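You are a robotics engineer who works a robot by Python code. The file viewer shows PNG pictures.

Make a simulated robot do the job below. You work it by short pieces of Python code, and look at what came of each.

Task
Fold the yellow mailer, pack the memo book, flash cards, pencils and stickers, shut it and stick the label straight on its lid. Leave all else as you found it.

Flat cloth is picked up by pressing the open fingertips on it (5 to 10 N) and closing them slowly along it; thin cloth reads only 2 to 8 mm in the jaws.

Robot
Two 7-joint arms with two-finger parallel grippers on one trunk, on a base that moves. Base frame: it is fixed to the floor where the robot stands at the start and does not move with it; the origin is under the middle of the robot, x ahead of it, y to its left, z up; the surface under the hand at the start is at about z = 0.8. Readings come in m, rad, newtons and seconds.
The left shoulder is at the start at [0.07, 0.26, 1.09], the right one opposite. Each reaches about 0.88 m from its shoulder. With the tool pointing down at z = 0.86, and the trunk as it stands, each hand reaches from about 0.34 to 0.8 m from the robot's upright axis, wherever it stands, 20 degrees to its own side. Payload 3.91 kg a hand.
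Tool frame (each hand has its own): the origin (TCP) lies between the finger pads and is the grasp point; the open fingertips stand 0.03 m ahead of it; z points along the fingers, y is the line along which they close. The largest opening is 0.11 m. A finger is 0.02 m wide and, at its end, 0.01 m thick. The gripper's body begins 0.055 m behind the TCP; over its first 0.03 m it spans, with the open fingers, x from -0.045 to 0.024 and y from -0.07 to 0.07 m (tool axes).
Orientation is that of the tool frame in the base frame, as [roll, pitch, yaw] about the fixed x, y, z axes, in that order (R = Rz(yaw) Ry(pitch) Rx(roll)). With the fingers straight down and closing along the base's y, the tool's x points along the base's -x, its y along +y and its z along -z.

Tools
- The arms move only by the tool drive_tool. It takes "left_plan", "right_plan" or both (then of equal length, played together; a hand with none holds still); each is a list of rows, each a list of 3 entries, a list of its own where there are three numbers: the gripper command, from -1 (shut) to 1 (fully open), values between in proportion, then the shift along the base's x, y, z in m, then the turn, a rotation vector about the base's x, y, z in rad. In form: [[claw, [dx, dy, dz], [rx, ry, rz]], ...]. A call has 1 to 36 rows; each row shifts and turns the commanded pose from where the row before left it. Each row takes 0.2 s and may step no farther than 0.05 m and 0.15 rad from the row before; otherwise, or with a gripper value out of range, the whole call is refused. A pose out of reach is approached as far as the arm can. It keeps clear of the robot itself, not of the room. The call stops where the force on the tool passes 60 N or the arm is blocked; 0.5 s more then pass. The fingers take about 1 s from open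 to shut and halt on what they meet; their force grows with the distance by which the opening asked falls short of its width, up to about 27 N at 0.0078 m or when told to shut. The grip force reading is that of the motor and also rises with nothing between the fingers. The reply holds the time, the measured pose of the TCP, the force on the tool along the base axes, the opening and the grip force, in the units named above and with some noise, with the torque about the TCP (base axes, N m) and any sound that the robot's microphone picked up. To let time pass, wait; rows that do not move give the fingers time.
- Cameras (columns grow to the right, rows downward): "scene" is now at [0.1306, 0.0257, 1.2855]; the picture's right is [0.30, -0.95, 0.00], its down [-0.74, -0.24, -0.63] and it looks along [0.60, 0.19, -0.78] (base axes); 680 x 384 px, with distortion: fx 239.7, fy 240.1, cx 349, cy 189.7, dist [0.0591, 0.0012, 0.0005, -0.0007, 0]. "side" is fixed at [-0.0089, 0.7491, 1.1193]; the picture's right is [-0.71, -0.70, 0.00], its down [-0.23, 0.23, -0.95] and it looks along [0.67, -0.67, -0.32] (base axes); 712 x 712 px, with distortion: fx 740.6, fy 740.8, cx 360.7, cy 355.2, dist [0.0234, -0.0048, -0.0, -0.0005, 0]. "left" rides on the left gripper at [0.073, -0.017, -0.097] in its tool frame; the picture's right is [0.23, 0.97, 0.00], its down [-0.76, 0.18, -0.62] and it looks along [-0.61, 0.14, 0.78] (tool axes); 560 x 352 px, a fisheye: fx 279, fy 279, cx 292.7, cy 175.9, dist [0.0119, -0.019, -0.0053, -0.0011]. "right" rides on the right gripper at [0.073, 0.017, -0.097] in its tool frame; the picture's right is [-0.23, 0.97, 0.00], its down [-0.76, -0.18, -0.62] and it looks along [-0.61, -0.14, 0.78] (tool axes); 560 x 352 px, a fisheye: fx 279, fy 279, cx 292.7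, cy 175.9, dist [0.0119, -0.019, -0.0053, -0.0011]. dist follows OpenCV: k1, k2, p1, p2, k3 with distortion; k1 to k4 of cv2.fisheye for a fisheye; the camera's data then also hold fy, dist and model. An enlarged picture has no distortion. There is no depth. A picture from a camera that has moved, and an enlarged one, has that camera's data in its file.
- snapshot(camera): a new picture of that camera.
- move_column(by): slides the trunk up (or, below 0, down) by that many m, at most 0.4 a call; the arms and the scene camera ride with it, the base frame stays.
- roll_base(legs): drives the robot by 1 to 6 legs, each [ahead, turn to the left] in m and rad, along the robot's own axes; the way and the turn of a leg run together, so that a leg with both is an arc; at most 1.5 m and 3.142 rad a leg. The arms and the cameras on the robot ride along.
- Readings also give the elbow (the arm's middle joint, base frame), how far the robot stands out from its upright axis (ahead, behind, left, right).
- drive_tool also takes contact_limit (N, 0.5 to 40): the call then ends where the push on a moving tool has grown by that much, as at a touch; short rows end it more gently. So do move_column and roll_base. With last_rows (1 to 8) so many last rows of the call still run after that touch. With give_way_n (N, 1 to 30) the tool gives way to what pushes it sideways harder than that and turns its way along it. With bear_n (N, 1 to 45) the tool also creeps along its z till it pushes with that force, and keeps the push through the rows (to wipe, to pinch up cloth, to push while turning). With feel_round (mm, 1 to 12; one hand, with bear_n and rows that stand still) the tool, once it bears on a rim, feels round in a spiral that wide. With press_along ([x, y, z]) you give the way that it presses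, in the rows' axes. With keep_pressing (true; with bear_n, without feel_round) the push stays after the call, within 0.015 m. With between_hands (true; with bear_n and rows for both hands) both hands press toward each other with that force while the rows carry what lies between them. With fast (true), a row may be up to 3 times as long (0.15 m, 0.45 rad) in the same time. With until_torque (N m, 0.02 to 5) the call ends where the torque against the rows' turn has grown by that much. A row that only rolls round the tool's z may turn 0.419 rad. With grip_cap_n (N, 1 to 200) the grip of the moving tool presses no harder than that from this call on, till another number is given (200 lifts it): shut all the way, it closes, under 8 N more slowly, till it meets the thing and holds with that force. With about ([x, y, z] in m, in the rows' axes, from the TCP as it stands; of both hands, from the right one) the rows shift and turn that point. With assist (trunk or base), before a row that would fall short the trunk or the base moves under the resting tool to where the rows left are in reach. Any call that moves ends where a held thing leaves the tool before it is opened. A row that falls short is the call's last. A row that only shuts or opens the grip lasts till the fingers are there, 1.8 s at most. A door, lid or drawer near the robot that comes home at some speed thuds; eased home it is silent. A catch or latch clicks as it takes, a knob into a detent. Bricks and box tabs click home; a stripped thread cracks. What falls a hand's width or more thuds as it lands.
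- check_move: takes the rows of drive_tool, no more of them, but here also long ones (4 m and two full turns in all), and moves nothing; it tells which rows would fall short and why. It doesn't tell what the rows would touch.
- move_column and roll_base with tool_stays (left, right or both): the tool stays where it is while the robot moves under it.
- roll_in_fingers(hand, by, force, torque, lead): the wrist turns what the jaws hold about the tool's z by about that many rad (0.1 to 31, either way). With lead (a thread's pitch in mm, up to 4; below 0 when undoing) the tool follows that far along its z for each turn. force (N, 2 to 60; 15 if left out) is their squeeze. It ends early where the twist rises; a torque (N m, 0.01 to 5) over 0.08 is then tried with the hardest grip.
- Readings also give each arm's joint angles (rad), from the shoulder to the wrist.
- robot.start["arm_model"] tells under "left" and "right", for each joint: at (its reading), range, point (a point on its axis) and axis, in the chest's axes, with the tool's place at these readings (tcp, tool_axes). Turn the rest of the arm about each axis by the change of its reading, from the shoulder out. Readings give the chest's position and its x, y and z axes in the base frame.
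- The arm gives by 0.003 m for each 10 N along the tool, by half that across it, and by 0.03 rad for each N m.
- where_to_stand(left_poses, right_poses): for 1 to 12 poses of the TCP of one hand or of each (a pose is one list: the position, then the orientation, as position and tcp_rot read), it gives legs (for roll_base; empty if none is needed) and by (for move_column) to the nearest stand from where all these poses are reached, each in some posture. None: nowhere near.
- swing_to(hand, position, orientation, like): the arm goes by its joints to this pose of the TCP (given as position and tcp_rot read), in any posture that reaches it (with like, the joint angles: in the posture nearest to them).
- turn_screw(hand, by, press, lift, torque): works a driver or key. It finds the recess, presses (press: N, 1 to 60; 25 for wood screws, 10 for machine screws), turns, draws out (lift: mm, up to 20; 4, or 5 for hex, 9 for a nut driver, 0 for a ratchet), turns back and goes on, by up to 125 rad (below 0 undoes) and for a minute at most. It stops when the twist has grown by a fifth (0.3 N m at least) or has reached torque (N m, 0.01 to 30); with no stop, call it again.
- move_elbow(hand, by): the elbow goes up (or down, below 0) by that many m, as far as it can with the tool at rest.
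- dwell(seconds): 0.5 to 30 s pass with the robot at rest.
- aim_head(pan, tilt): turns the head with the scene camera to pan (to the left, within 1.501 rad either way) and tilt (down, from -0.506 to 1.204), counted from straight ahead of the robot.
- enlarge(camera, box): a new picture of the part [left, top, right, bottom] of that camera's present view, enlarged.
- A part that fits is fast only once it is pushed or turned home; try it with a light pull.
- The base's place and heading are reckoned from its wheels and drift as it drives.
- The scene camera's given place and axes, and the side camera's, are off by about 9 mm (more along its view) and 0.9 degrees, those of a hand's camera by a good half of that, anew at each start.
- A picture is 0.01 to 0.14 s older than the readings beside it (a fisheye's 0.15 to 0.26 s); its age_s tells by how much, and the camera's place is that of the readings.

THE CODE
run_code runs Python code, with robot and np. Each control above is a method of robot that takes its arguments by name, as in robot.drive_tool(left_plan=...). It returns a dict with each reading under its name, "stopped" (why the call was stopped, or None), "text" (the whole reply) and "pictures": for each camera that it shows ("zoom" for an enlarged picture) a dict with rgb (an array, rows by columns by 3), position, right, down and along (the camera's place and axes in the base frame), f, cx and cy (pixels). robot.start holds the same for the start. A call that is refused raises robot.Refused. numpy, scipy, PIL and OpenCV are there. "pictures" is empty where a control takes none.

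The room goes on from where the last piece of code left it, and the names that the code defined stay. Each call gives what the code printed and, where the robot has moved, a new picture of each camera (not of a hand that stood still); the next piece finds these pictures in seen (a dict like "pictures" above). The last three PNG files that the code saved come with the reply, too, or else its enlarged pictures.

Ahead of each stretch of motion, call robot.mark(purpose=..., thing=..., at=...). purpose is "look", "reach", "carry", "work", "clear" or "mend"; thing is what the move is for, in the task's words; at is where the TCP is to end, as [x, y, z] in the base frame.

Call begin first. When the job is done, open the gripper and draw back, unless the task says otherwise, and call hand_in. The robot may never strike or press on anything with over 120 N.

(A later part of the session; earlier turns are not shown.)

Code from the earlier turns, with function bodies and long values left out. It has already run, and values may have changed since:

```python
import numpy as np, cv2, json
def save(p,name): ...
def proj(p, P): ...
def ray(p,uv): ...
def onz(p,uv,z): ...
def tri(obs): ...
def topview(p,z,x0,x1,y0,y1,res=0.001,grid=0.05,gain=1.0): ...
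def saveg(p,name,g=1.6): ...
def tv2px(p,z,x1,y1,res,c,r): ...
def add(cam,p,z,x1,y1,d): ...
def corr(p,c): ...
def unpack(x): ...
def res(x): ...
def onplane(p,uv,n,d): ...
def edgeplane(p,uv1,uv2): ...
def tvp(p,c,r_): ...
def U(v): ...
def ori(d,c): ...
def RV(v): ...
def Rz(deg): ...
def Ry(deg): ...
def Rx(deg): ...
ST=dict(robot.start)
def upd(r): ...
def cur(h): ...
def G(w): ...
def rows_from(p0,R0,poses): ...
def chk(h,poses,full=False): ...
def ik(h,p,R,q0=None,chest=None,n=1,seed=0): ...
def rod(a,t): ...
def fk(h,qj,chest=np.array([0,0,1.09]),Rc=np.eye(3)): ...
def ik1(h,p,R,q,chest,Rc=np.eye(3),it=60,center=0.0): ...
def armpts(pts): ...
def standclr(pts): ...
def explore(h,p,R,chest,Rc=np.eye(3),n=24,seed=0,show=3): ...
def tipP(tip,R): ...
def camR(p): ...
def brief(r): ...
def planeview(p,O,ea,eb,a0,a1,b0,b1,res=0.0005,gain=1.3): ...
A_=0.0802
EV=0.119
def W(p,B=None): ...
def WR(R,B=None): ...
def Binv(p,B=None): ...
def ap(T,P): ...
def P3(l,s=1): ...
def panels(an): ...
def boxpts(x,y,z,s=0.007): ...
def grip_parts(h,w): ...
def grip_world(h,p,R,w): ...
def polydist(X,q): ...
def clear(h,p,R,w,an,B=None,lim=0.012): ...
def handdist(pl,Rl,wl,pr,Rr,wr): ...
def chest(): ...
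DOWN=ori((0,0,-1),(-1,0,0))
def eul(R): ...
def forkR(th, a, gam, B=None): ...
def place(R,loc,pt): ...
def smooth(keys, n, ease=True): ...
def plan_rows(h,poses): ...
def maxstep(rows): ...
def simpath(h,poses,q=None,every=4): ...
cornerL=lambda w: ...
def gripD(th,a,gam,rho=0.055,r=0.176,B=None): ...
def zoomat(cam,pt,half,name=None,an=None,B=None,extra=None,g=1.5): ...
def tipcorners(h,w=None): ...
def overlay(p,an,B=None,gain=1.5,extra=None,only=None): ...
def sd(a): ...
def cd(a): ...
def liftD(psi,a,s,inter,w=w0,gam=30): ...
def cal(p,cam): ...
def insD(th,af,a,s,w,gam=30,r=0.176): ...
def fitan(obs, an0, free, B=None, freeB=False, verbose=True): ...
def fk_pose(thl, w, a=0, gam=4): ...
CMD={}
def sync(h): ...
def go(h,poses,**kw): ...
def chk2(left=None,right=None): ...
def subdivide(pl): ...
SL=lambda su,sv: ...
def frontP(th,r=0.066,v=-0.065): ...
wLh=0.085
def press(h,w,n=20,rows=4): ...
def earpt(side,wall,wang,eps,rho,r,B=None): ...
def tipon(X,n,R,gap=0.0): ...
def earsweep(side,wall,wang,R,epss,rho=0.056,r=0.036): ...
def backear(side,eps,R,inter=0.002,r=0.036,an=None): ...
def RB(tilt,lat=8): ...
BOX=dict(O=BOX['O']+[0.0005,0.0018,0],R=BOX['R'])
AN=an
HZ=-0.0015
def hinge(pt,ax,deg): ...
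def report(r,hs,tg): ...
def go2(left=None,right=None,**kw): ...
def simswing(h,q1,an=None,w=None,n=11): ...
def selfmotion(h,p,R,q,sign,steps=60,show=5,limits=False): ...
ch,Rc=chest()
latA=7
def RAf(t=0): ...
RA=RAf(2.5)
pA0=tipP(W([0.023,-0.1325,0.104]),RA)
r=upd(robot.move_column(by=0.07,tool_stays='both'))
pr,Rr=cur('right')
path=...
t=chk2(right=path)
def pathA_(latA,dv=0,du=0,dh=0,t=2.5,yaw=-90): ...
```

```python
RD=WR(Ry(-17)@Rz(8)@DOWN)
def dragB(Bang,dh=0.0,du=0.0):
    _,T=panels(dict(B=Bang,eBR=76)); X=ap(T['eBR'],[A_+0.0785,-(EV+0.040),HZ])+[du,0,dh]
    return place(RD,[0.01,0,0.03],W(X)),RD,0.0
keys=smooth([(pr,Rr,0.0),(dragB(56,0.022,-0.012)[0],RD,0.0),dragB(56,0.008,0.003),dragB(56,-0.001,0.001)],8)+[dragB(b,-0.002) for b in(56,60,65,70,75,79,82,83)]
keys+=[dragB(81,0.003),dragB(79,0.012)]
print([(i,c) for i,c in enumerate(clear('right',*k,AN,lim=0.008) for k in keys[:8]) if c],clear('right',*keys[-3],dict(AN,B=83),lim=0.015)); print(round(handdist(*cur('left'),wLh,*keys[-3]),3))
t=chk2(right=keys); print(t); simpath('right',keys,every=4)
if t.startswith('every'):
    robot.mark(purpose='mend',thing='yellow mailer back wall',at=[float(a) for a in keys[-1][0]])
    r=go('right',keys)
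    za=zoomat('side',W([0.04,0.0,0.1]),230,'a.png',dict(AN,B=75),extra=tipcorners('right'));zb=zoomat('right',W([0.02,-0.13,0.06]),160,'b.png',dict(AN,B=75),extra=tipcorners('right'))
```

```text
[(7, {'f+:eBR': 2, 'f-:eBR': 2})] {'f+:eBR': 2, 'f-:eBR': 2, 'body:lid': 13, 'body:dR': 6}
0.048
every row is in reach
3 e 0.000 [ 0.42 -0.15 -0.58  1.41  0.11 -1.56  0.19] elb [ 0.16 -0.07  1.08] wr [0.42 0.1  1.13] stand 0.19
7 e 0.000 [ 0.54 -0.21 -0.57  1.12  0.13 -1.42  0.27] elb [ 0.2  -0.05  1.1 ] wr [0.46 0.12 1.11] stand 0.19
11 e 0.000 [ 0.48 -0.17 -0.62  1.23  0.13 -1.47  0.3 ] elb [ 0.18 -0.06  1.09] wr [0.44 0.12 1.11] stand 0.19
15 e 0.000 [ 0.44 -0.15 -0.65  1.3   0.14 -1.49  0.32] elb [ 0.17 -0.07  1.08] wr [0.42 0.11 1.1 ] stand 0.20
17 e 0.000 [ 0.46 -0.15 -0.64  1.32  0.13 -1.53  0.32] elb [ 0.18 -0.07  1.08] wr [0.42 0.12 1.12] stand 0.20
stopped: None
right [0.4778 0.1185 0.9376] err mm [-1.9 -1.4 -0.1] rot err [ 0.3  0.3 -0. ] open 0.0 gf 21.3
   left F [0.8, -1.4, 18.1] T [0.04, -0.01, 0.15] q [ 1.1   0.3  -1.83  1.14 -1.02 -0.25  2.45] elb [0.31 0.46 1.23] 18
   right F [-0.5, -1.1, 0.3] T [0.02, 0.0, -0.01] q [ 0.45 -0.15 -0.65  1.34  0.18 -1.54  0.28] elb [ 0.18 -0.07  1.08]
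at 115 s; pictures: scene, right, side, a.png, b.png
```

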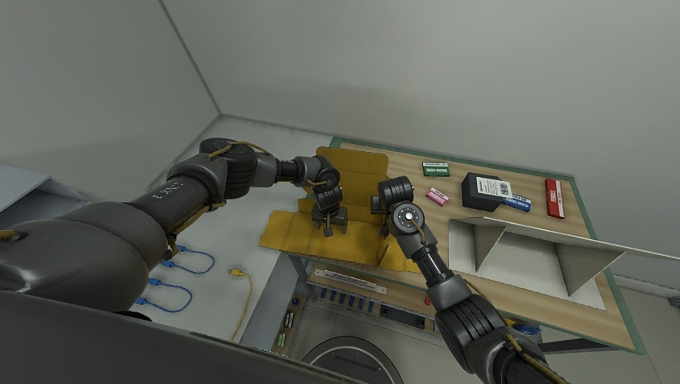

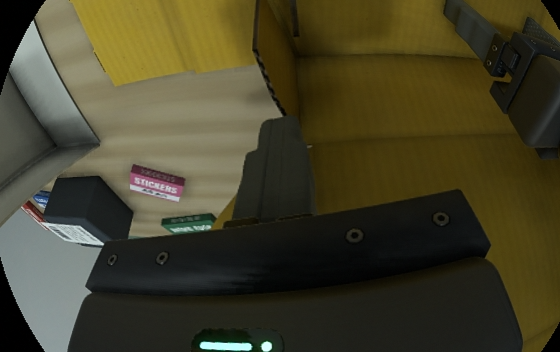

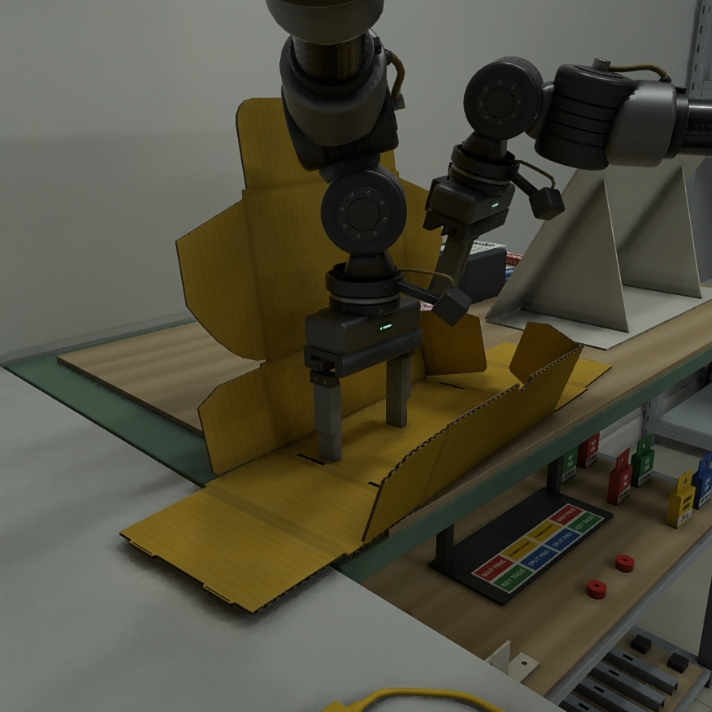

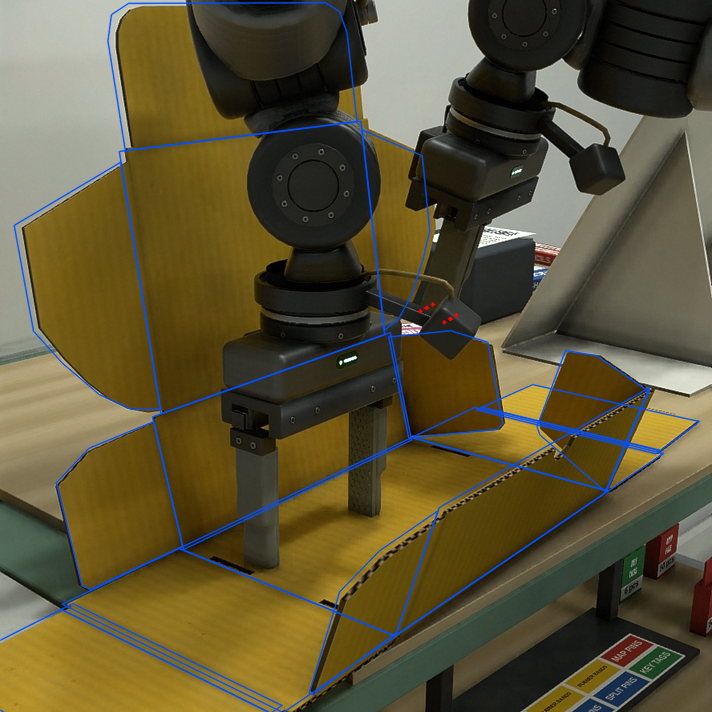

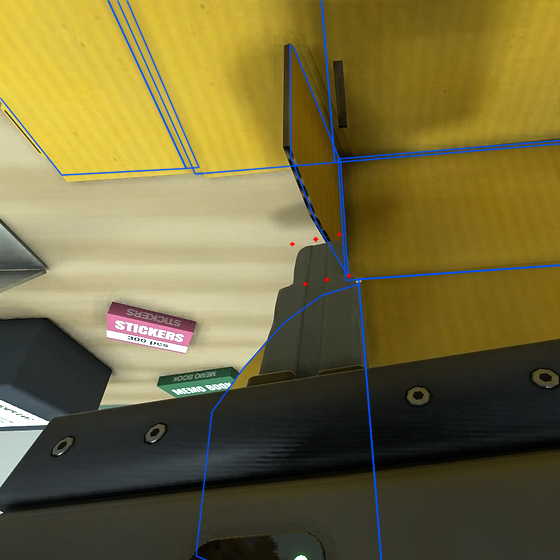

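```python
AN.update(B=75,lid=8,F=72.5)
latA=6; RA=RAf(0); wA=0.103; pA0=tipP(W([-0.002,-0.1327,0.094]),RA)
pr,Rr=CMD['right']; pl,Rl=cur('left'); CMD['left']=(pl,Rl)
pathR=[(pr,Rr,0.0)]*3+smooth([(pr,Rr,0.0),(pr+BOX['R']@[-0.03,-0.008,0.012],WR(Rx(2)@Ry(-12)@Rz(-15)@DOWN),0.02),(pA0+BOX['R']@[0.002,-0.008,0.014],WR(Rx(latA*.7)@Ry(-4)@Rz(-58)@DOWN),.07),(pA0,RA,wA)],19)
RL1=WR(ori((0.27,-0.30,-0.9),(-1,0,0)))
X,n=earpt('L','F',AN['F'],-2,0.056,0.036); pE0=tipon(X,n,RL1,0.016)
pathL=[(pl+[0,0,0.01],Rl,wLh)]+smooth([(pl+[0,0,0.01],Rl,wLh),(pl+BOX['R']@[-0.012,0.025,0.085],Rl,0.04),(W([-0.075,0.16,0.145]),WR(ori((0.15,-0.15,-0.95),(-1,0,0))),0.0),(pE0+BOX['R']@[-0.018,0.006,0.055],RL1,0),(pE0,RL1,0.0)],21)
print([(i,c) for i,c in enumerate(clear('right',*k,AN,lim=0.010) for k in pathR) if c]); print([(i,c) for i,c in enumerate(clear('left',*k,AN,lim=0.010) for k in pathL) if c])
print([round(handdist(*a,*b),3) for a,b in list(zip(pathL,pathR))[::3]])
t=chk2(left=pathL,right=pathR); print(t); simpath('right',pathR,every=5); simpath('left',pathL,every=5);
```

```text
[(0, {'f+:eBR': 9, 'f-:eBR': 9}), (1, {'f+:eBR': 9, 'f-:eBR': 9}), (2, {'f+:eBR': 9, 'f-:eBR': 9}), (19, {'f-:eFR': 10}), (20, {'f-:eFR': 8}), (21, {'f+:eBR': 9, 'f-:eFR': 6})]
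[]
[0.051, 0.05, 0.077, 0.125, 0.153, 0.198, 0.221, 0.231]
right hand would fall short: row 21 (row 21: the arm would meet the robot's body; short by 0.003 m and 0.07 rad; the last pose is in reach with the trunk moved by -0.05 m; with assist the robot looks for a place from which the rows are in reach)
4 e 0.000 [ 0.44 -0.15 -0.64  1.36  0.22 -1.57  0.34] elb [ 0.17 -0.07  1.08] wr [0.42 0.11 1.12] stand 0.20
9 e 0.000 [ 0.41 -0.15 -0.64  1.44  0.42 -1.7   0.6 ] elb [ 0.16 -0.07  1.08] wr [0.41 0.1  1.14] stand 0.21
14 e 0.000 [ 0.41 -0.16 -0.66  1.45  0.65 -1.81  0.96] elb [ 0.16 -0.07  1.08] wr [0.41 0.08 1.14] stand 0.20
19 e 0.000 [ 0.43 -0.2  -0.64  1.35  0.8  -1.83  1.28] elb [ 0.17 -0.05  1.08] wr [0.42 0.09 1.13] stand 0.20
21 e 0.000 [ 0.43 -0.21 -0.63  1.32  0.83 -1.82  1.35] elb [ 0.17 -0.05  1.08] wr [0.42 0.09 1.12] stand 0.20
4 e 0.000 [ 1.16  0.41 -1.7   1.38 -1.21 -0.31  2.56] elb [0.31 0.5  1.26] wr [0.42 0.31 1.1 ] 
9 e 0.000 [ 1.15  0.69 -1.64  1.81 -1.18 -0.43  2.66] elb [0.26 0.59 1.28] wr [0.35 0.38 1.14] 
14 e 0.000 [ 0.89  1.06 -1.6   2.15 -0.79 -0.64  2.41] elb [0.14 0.69 1.27] wr [0.23 0.45 1.12] 
19 e 0.000 [ 0.62  1.09 -1.56  2.02 -0.38 -0.6   2.04] elb [0.1  0.69 1.24] wr [0.2  0.47 1.06] 
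21 e 0.000 [ 0.6   1.03 -1.55  1.93 -0.36 -0.57  2.01] elb [0.1  0.68 1.23] wr [0.21 0.47 1.04]
at 115 s; pictures: scene, side
```

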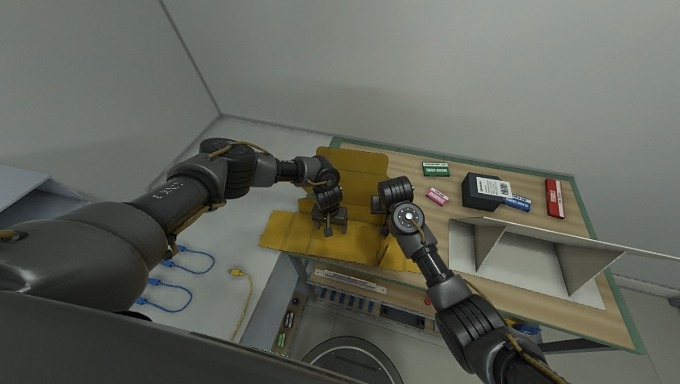

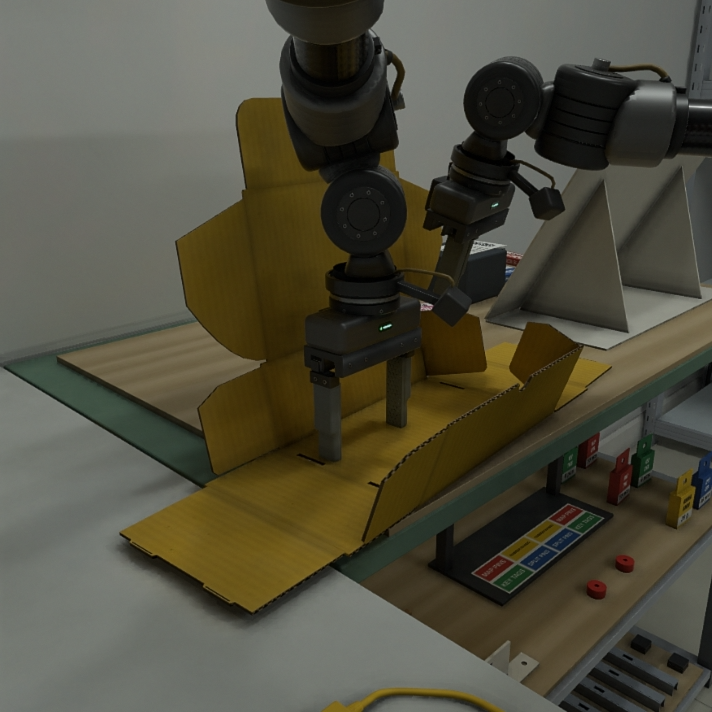

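```python
pR1=[(pr,Rr,0.0)]*6+smooth([(pr,Rr,0.0),(pr+BOX['R']@[-0.03,-0.008,0.012],WR(Rx(2)@Ry(-12)@Rz(-15)@DOWN),0.02),(pA0+BOX['R']@[0.002,-0.008,0.014],WR(Rx(latA*.7)@Ry(-4)@Rz(-58)@DOWN),.07)],16)
t=chk2(left=pathL,right=pR1); print(t)
if t.startswith('every'):
    robot.mark(purpose='reach',thing='yellow mailer front left ear',at=[float(a) for a in pE0])
    r=go2(left=pathL,right=pR1)
    pR2=smooth([pR1[-1],(pA0,RA,wA)],6)
    ext=[(tipP(W([0,-0.115,0.084]),RA),RA,wA),(tipP(W([0,-0.115,0.074]),RA),RA,.052)]
    t=chk2(right=pR2+ext); print(t)
    if t.startswith('every'):
        robot.mark(purpose='reach',thing='yellow mailer right ears',at=[float(a) for a in pA0])
        r=go('right',pR2+[pR2[-1]]*2)
    za=zoomat('side',W([0.0,-0.13,0.07]),100,'a.png',AN,extra=tipcorners('right'));zb=zoomat('right',W([0.0,-0.13,0.08]),160,'b.png',AN,extra=tipcorners('right'))
```

```text
every row is in reach
stopped: None
left [0.2684 0.4139 0.8543] err mm [ 0.3  0.7 -8.1] rot err [-0.   0.  -0.6] open 0.0002 gf 21.3
right [0.4219 0.0978 0.9485] err mm [-1.6 -0.7 -0.5] rot err [ 0.2  0.1 -0.2] open 0.0704 gf 0.1
   left F [0.7, -0.1, 0.0] T [0.04, 0.02, -0.01] q [ 0.74  1.02 -1.78  1.91 -0.24 -0.55  2.03] elb [0.13 0.68 1.24] 
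   right F [0.2, -0.1, -0.6] T [0.03, -0.02, -0.01] q [ 0.4  -0.15 -0.67  1.46  0.68 -1.83  0.97] elb [ 0.16 -0.07  1.08] 
right hand would fall short: row 6, 7, 8 (row 6: the arm would meet the robot's body; short by 0.002 m and 0.07 rad; the last pose is in reach with the trunk moved by -0.05 m; with assist the robot looks for a place from which the rows are in reach)
at 121 s; pictures: scene, right, left, side, a.png, b.png
```

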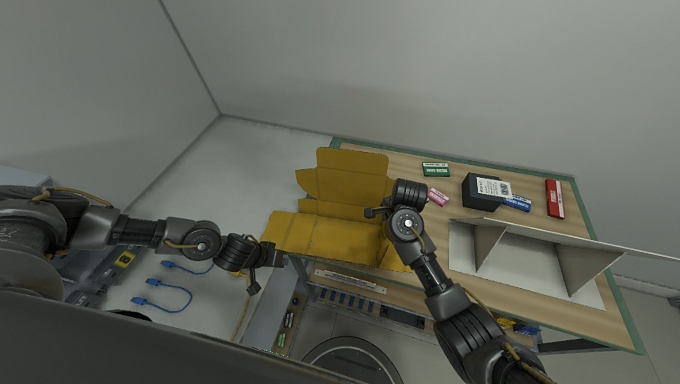

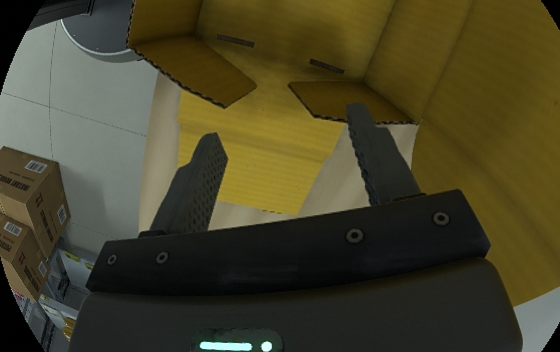

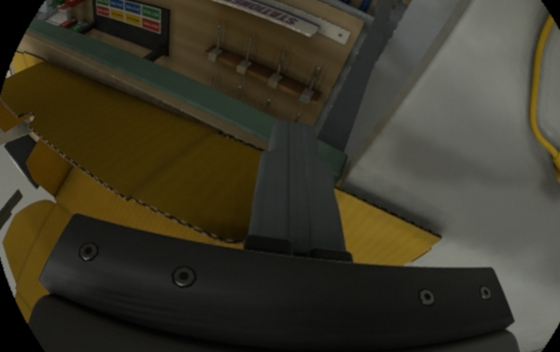

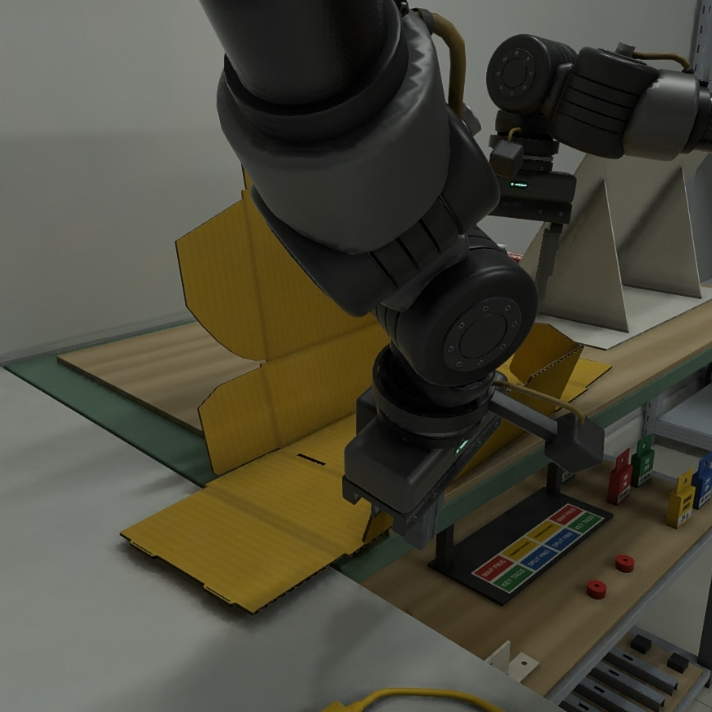

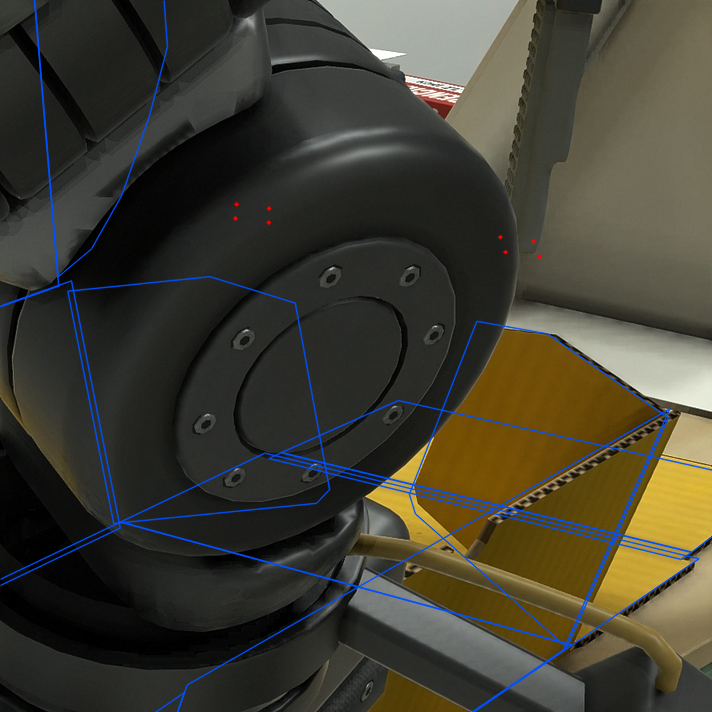

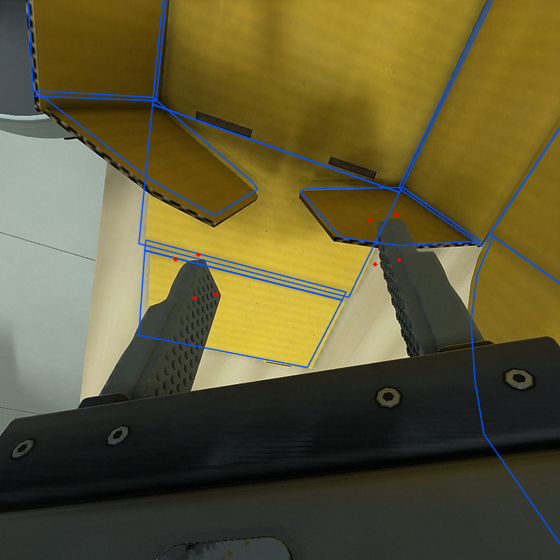

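```python
sync('left')
for latA in(3,0,-3,-6,-10):
    RA=RAf(0); pA0=tipP(W([-0.002,-0.1345,0.094]),RA)
    pR2=smooth([pR1[-1],(pA0,RA,wA)],6); ext=[(tipP(W([0,-0.134,0.084]),RA),RA,wA),(tipP(W([0,-0.125,0.084]),RA),RA,wA),(tipP(W([0,-0.115,0.084]),RA),RA,wA),(tipP(W([0,-0.115,0.074]),RA),RA,.052)]
    print(latA,chk2(right=pR2+ext)[:200])
```

```text
3 right hand would fall short: row 6, 7, 8, 9, 10 (row 6: the arm would meet the robot's body; short by 0.002 m and 0.052 rad; the last pose is in reach with the trunk moved by -0.05 m; with assist the 
0 right hand would fall short: row 7, 8, 9, 10 (row 7: the arm would meet the robot's body; short by 0.008 m and 0.0 rad; the last pose is in reach with the trunk moved by -0.05 m; with assist the robot
-3 right hand would fall short: row 8, 9, 10 (row 8: the arm would meet the robot's body; short by 0.007 m and 0.0 rad; the last pose is in reach with the trunk moved by -0.05 m; with assist the robot lo
-6 right hand would fall short: row 8, 9, 10 (row 8: the arm would meet the robot's body; short by 0.006 m and 0.0 rad; the last pose is in reach with the trunk moved by -0.05 m; with assist the robot lo
-10 right hand would fall short: row 8, 9, 10 (row 8: the arm would meet the robot's body; short by 0.003 m and 0.0 rad; the last pose is in reach with the trunk moved by -0.05 m; with assist the robot lo
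at 121 s; pictures: scene, side
```

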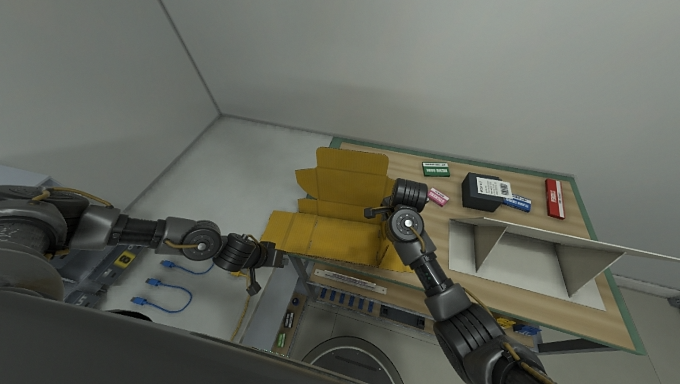

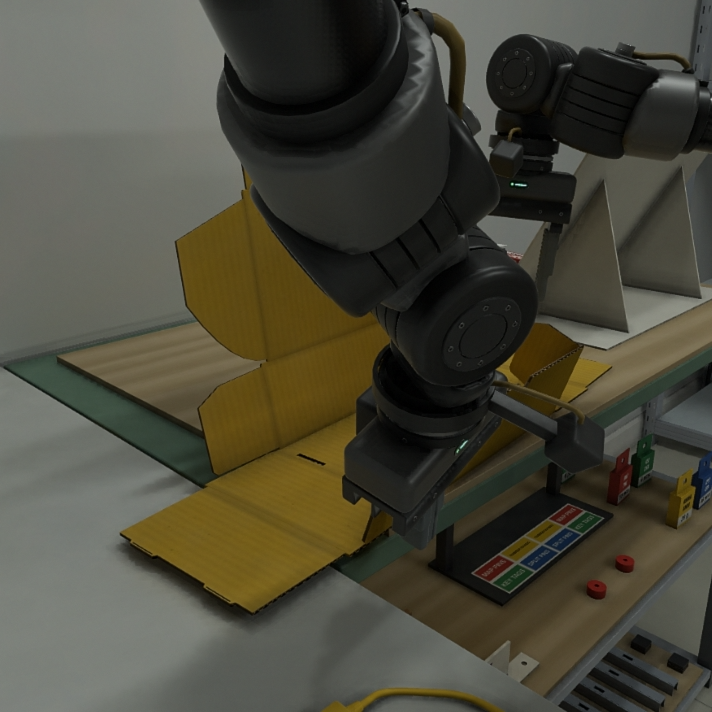

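```python
def hyp(poses,dz=0,turn=0,fwd=0):
    c=np.r_[ST['robot x, y, heading'][:2],0]; Rt=Rz(-turn)
    return [(Rt@(p-c)+c-[fwd,0,dz],Rt@R,w) for p,R,w in poses]
for latA in(4,0):
  RA=RAf(0); pA0=tipP(W([-0.002,-0.1345,0.094]),RA)
  seq=[pR1[-1]]+smooth([pR1[-1],(pA0,RA,wA)],6)+[(tipP(W([0,-0.134,0.084]),RA),RA,wA),(tipP(W([0,-0.125,0.084]),RA),RA,wA),(tipP(W([0,-0.112,0.084]),RA),RA,wA),(tipP(W([0,-0.112,0.070]),RA),RA,.052)]
  for kw in(dict(dz=-0.03),dict(dz=-0.05),dict(turn=5),dict(turn=8),dict(turn=12),dict(turn=8,dz=-0.02)):
    print(latA,kw,chk2(right=hyp(seq,**kw))[:120])
```

```text
4 {'dz': -0.03} right hand would fall short: row 10 (row 10: the arm would meet the robot's body; short by 0.013 m and 0.0 rad; the last
4 {'dz': -0.05} every row is in reach
4 {'turn': 5} right hand would fall short: row 11 (row 11: the arm would meet the robot's body; short by 0.013 m and 0.0 rad; the last
4 {'turn': 8} every row is in reach
4 {'turn': 12} every row is in reach
4 {'turn': 8, 'dz': -0.02} every row is in reach
0 {'dz': -0.03} right hand would fall short: row 11 (row 11: the arm would meet the robot's body; short by 0.014 m and 0.0 rad; the last
0 {'dz': -0.05} every row is in reach
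0 {'turn': 5} every row is in reach
0 {'turn': 8} every row is in reach
0 {'turn': 12} every row is in reach
0 {'turn': 8, 'dz': -0.02} every row is in reach
at 121 s; pictures: scene, side
```

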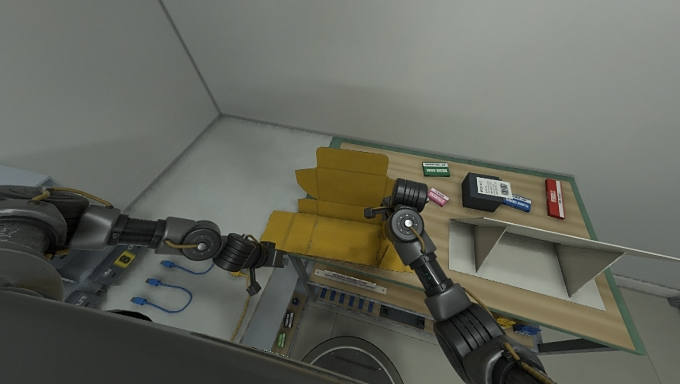

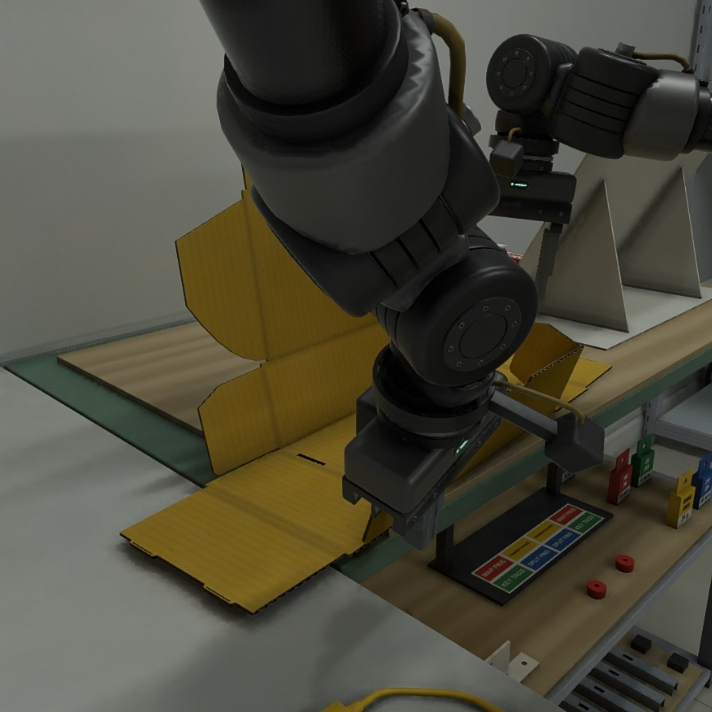

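```python
latA=2; RA=RAf(0); pA0=tipP(W([-0.002,-0.1340,0.094]),RA)
robot.mark(purpose='reach',thing='yellow mailer right ears',at=[float(a) for a in pA0])
r=upd(robot.roll_base(legs=[[0,0.175]],tool_stays='both')); brief(r); sync('left'); sync('right')
pR2=smooth([cur('right')+(0.07,),(pA0,RA,wA)],7)
ext=[(tipP(W([0,-0.134,0.084]),RA),RA,wA),(tipP(W([0,-0.112,0.084]),RA),RA,wA),(tipP(W([0,-0.112,0.070]),RA),RA,.052)]
t=chk2(right=pR2+ext); print(t)
if t.startswith('every'):
    r=go('right',pR2+[pR2[-1]]*2)
zb=zoomat('right',W([0.0,-0.13,0.06]),165,'b.png',AN,extra=tipcorners('right')); za=zoomat('left',W([-0.09,0.16,0.04]),130,'a.png',AN,extra=tipcorners('left'))
```

```text
stopped: None
left [0.2686 0.4141 0.8539] rot [-2.807  0.264 -2.969] F [0.0, 0.0, 0.8] T [0.0, -0.02, 0.0] open 0.0002 gf 20.9
    q [0.826, 0.834, -1.74, 1.806, -0.431, -0.508, 2.04] elbow [0.0872, 0.6739, 1.2135]
right [0.4221 0.0979 0.9487] rot [ 3.038 -0.032  2.212] F [-0.2, 0.4, 0.1] T [-0.03, 0.0, -0.01] open 0.0704 gf 0.0
    q [0.337, 0.012, -0.613, 1.651, 0.735, -1.895, 1.019] elbow [0.1821, -0.0898, 1.0591]
t 123.0 base [-0.0765, 0.1111, 0.187] chest [-0.081, 0.1114, 1.4077]
every row is in reach
stopped: None
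right [0.4211 0.1097 0.9344] err mm [ 0.3  2.7 -0.8] rot err [-0.3  0.  -0.1] open 0.1033 gf 0.1
   left F [-0.06, 0.0, 0.28] T [-0.03, -0.04, 0.0] q [ 0.83  0.84 -1.74  1.81 -0.43 -0.51  2.04] elb [0.09 0.67 1.21] 
   right F [-0.08, -0.11, -0.16] T [-0.02, -0.01, 0.02] q [ 0.41  0.   -0.72  1.51  0.9  -1.94  1.49] elb [ 0.21 -0.08  1.07]
at 125 s; pictures: scene, right, side, b.png, a.png
```

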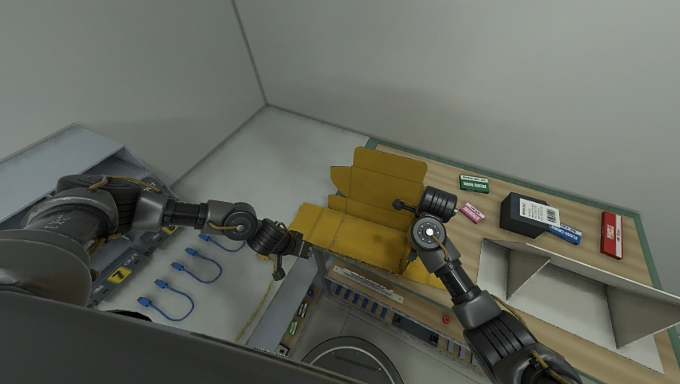

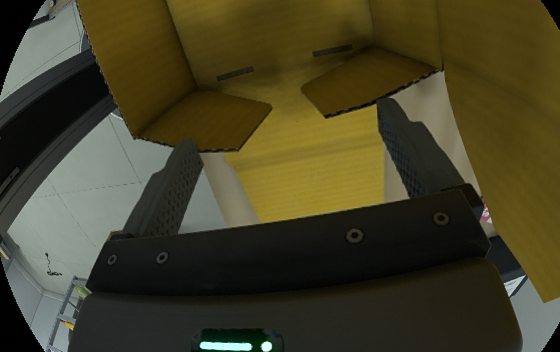

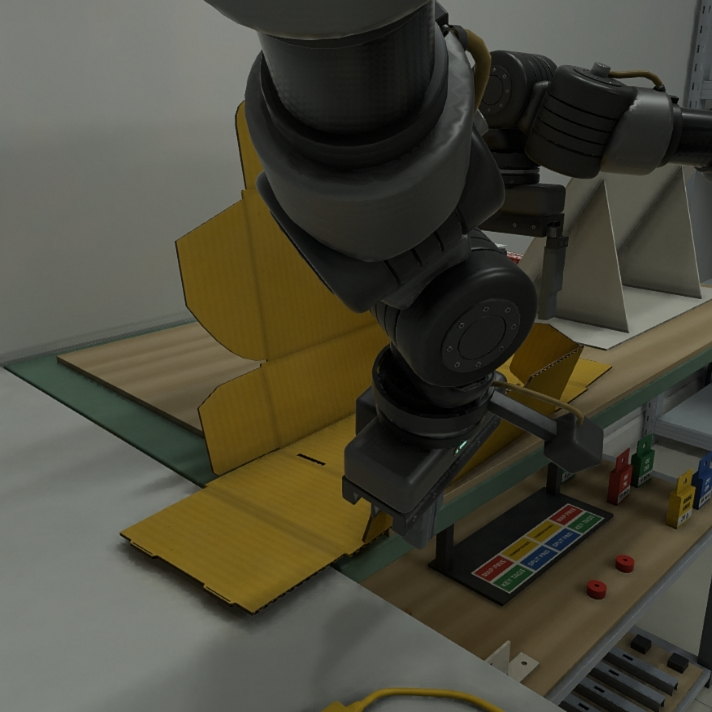

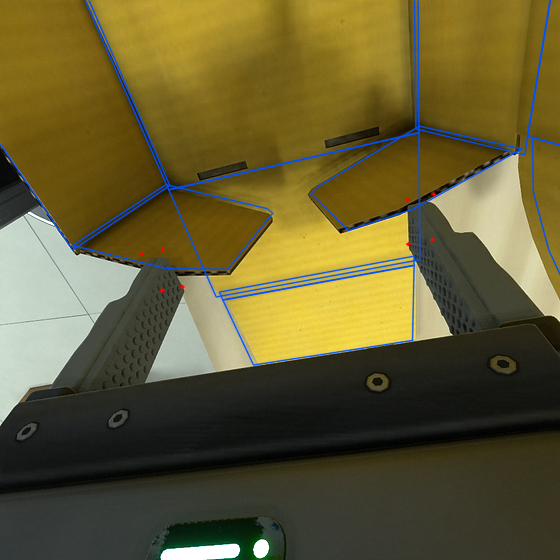

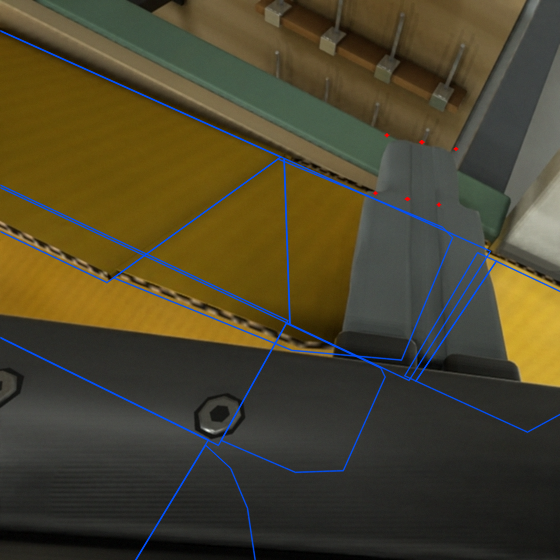

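```python
sync('right')
def AP(v,h,w,u=-0.002): return (tipP(W([u,v,h]),RA),RA,w)
robot.mark(purpose='work',thing='yellow mailer right ears',at=[float(a) for a in AP(-0.116,0.085,wA)[0]])
r=go('right',[AP(-0.134,h,wA) for h in(0.091,0.089,0.0875,0.086,0.085,0.084,0.0835,0.0835,0.0835,0.0835)])
p,R=cur('right'); print('tip h',Binv(p+R[:,2]*0.03))
zb=zoomat('right',W([0.0,-0.13,0.06]),165,'b.png',AN,extra=tipcorners('right'))
```

```text
stopped: None
right [0.42   0.1047 0.9278] err mm [-0.8 -2.3  3.1] rot err [ 0.1  0.3 -0.1] open 0.1034 gf 0.0
   left F [-0.21, -0.02, 0.14] T [-0.04, -0.01, -0.01] q [ 0.83  0.84 -1.74  1.81 -0.43 -0.51  2.04] elb [0.09 0.67 1.21] 
   right F [0.71, -0.32, 3.51] T [-0.04, 0.21, 0.04] q [ 0.39 -0.01 -0.68  1.5   0.9  -1.92  1.46] elb [ 0.2  -0.08  1.07] 
tip h [-0.0031 -0.1362  0.0866]
at 127 s; pictures: scene, right, side, b.png
```

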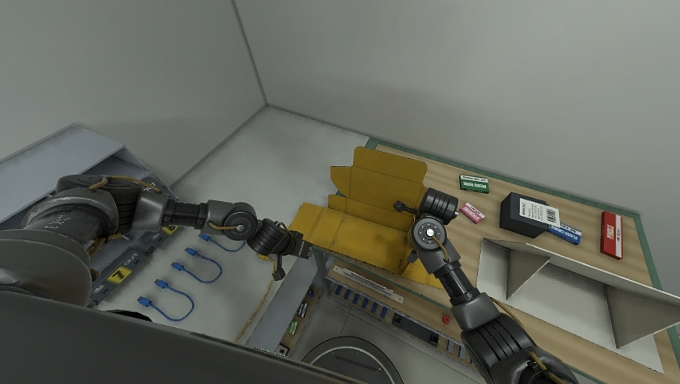

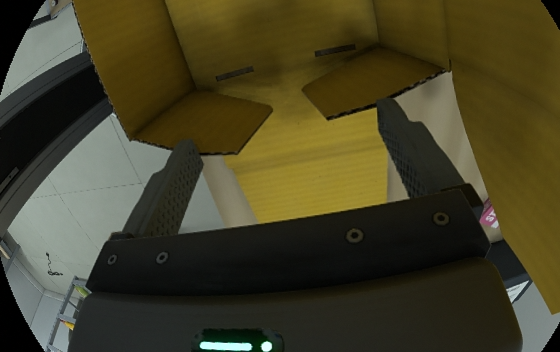

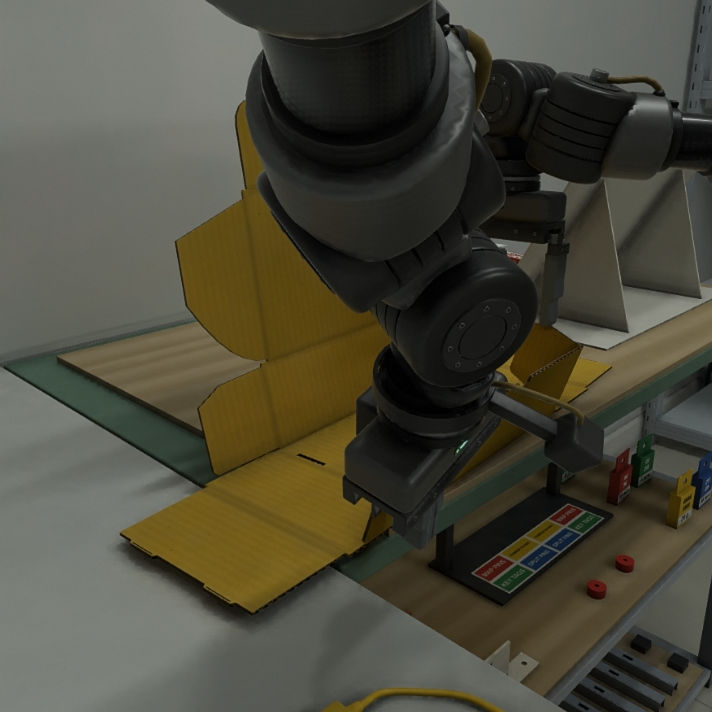

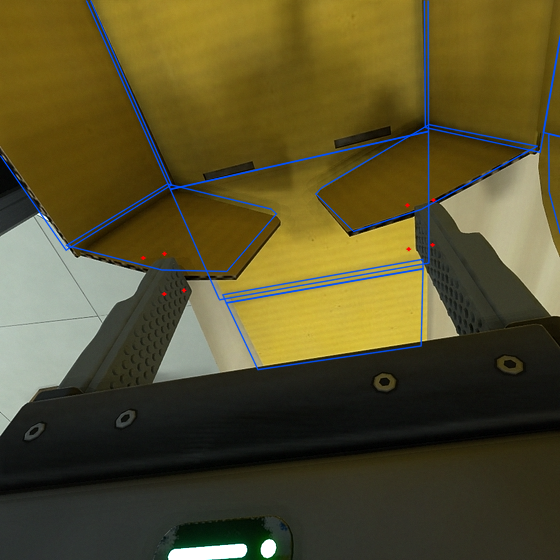

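```python
RA=RAf(1.0)
r=go('right',[AP(-0.134,0.0825,wA),AP(-0.1335,0.081,wA)]+[AP(v,0.0805,wA) for v in(-0.131,-0.127,-0.123,-0.119,-0.116,-0.1145)]+[AP(-0.1145,0.0805,wA)]*4)
p,R=cur('right'); print('tip h',Binv(p+R[:,2]*0.03))
zb=zoomat('right',W([0.0,-0.13,0.06]),165,'b.png',dict(AN,eFR=93,eBR=95),extra=tipcorners('right'))
```

```text
stopped: None
right [0.4213 0.1251 0.9286] err mm [ 1.7 -1.4  6.9] rot err [0.  0.2 0. ] open 0.1034 gf 0.0
   left F [0.14, 0.03, 0.17] T [0.04, 0.0, -0.02] q [ 0.83  0.84 -1.74  1.81 -0.43 -0.51  2.04] elb [0.09 0.67 1.21] 
   right F [2.01, -0.83, 9.01] T [-0.06, 0.31, 0.07] q [ 0.42 -0.06 -0.69  1.44  0.89 -1.91  1.47] elb [ 0.2  -0.06  1.07] 
tip h [-0.0006 -0.116   0.0874]
at 130 s; pictures: scene, right, side, b.png
```

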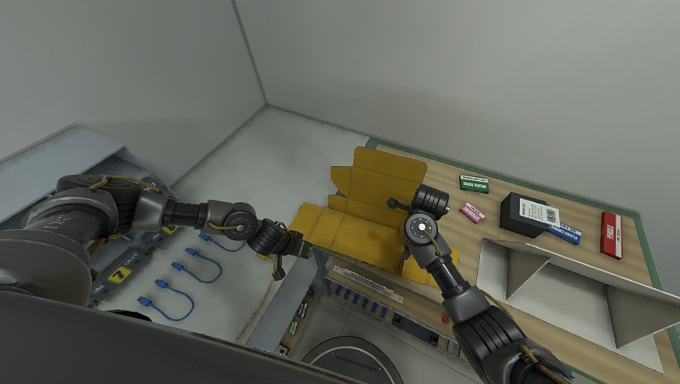

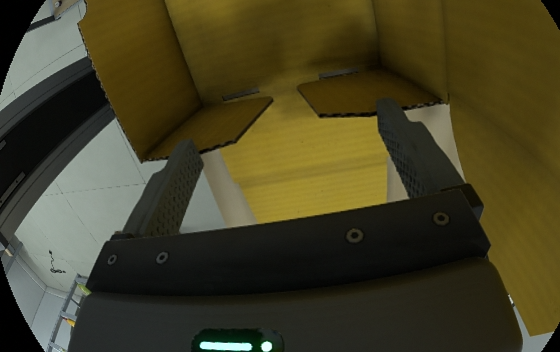

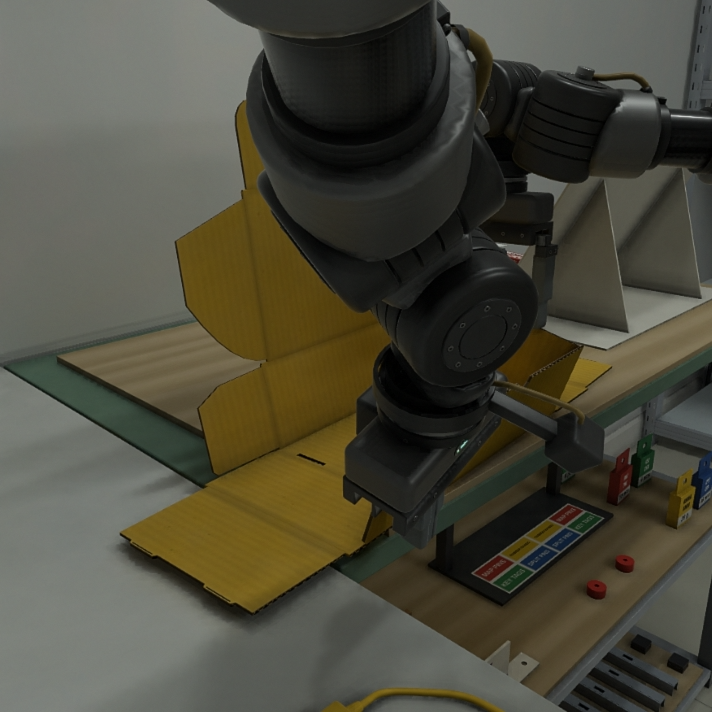

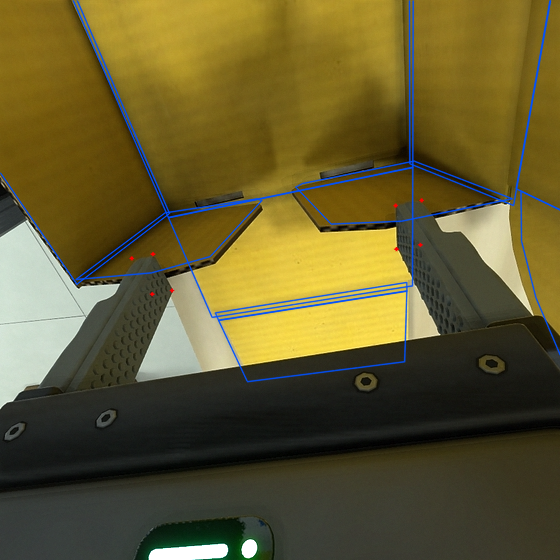

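```python
RA=RAf(2.2)
r=go('right',[AP(-0.1145,0.079,wA),AP(-0.1145,0.078,wA),AP(-0.1145,0.078,wA)])
r=press('right',wA,16,5); print(r['right_mean force'])
p,R=cur('right'); print('tip h',Binv(p+R[:,2]*0.03))
RL1=WR(ori((0.27,-0.30,-0.9),(-1,0,0)))
epsF=[-6,3,14,26,38,50,62,73,82,88]
swF=earsweep('L','F',AN['F'],RL1,epsF,rho=0.056,r=0.034)
def RBL(tilt,lat=0): return WR(Rx(-lat)@Ry(-tilt)@DOWN)
retF=earsweep('L','F',AN['F'],RL1,[76,62],rho=0.056,r=0.034)
pB0=backear('L',0,RBL(40,12),-0.008)
toB=retF+smooth([retF[-1],(W([-0.005,0.205,0.07]),RBL(28,15),0),(pB0[0]+BOX['R']@[-0.02,0.006,0.006],RBL(37,12),0),pB0],9,ease=False)
print([(i,c) for i,c in enumerate(clear('left',*k,dict(AN,eFL=74),lim=0.012) for k in toB[1:]) if c])
print(chk2(left=swF+toB)); simpath('left',swF+toB,every=5);
```

```text
stopped: None
right [0.4209 0.1251 0.9283] err mm [ 0.7 -1.5  9.1] rot err [ 0.5 -0.4  0.2] open 0.1025 gf 0.0
   left F [0.6, 0.5, -0.1] T [0.0, -0.01, -0.01] q [ 0.83  0.84 -1.74  1.81 -0.43 -0.51  2.04] elb [0.09 0.67 1.21] 
   right F [-2.0, -0.2, 15.1] T [0.01, -0.15, -0.02] q [ 0.42 -0.06 -0.67  1.42  0.89 -1.91  1.46] elb [ 0.2  -0.06  1.07] 
press None [0.4212, 0.1252, 0.9283] [-1.8, -0.1, 16.1] [0.06, -0.2, 0.04] 16
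[-1.56, -0.36, 15.73]
tip h [-0.0009 -0.1158  0.0871]
[(9, {'f-:eBL': 6})]
every row is in reach
4 e 0.000 [ 0.88  0.78 -1.63  1.72 -0.59 -0.44  2.09] elb [0.11 0.66 1.22] wr [0.26 0.47 1.05] 
9 e 0.000 [ 0.89  0.67 -1.54  1.66 -0.7  -0.47  2.15] elb [0.14 0.63 1.21] wr [0.3  0.43 1.06] 
14 e 0.000 [ 0.81  0.76 -1.49  1.63 -0.52 -0.51  1.94] elb [0.1  0.66 1.21] wr [0.29 0.48 1.05] 
19 e 0.000 [ 0.77  0.65 -1.46  1.35 -0.23 -0.47  1.68] elb [0.12 0.62 1.18] wr [0.34 0.49 1.01] 
20 e 0.000 [ 0.76  0.61 -1.46  1.28 -0.17 -0.45  1.64] elb [0.13 0.61 1.17] wr [0.35 0.48 1.  ]
at 132 s; pictures: scene, side
```

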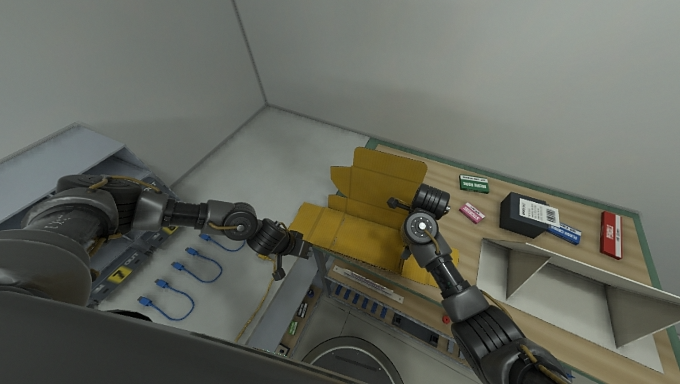

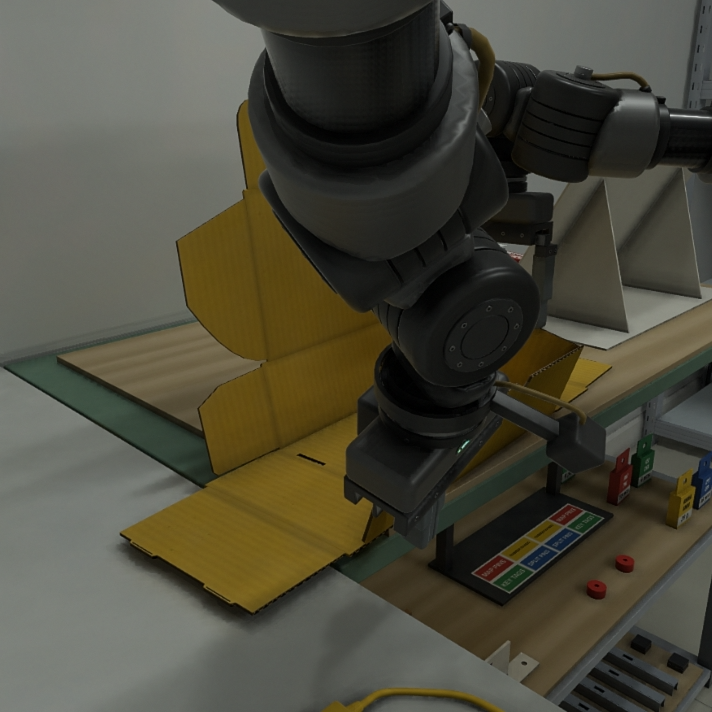

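```python
epsF=[-6,3,14,27,40,53,66,78,89,97,101]
swF=earsweep('L','F',AN['F'],RL1,epsF,rho=0.056,r=0.034)
retF=earsweep('L','F',AN['F'],RL1,[92,78,63],rho=0.056,r=0.034)
toB=retF+smooth([retF[-1],(W([-0.005,0.205,0.07]),RBL(28,15),0),(pB0[0]+BOX['R']@[-0.02,0.006,0.006],RBL(37,12),0),pB0],9,ease=False)
robot.mark(purpose='work',thing='yellow mailer front left ear',at=[float(a) for a in swF[-1][0]])
r=go('left',swF)
if r['ok']:
    robot.mark(purpose='reach',thing='yellow mailer back left ear',at=[float(a) for a in pB0[0]])
    r=go('left',toB+[toB[-1]])
AN.update(eFL=73,eFR=91,eBR=92)
zb=zoomat('left',W([0.085,0.19,0.03]),90,'b.png',AN,extra=tipcorners('left')); zc=zoomat('scene',W([0.0,0.08,0.04]),80,'c.png',AN)
```

```text
stopped: None
left [0.3546 0.3672 0.8859] err mm [-1.8 -0.9 -0.9] rot err [-0.  -0.1 -0.2] open 0.0002 gf 21.4
   left F [-0.8, 0.3, 1.6] T [-0.01, 0.0, -0.03] q [ 0.96  0.64 -1.67  1.67 -0.65 -0.47  2.21] elb [0.16 0.63 1.22] 
   right F [-0.3, -0.2, 15.4] T [0.0, -0.07, 0.03] q [ 0.42 -0.06 -0.67  1.42  0.89 -1.91  1.46] elb [ 0.21 -0.06  1.07] 16
stopped: None
left [0.4713 0.4624 0.8563] err mm [-0.6 -0.   0.8] rot err [ 0.1  0.2 -0.1] open 0.0002 gf 21.0
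   left F [-0.4, 0.0, 0.1] T [-0.03, 0.01, 0.0] q [ 0.88  0.61 -1.7   1.3  -0.1  -0.44  1.8 ] elb [0.15 0.61 1.2 ] 
   right F [-1.8, -0.8, 15.9] T [-0.01, -0.03, 0.07] q [ 0.42 -0.06 -0.67  1.43  0.89 -1.91  1.46] elb [ 0.2  -0.05  1.07] 16
at 138 s; pictures: scene, left, side, b.png, c.png
```

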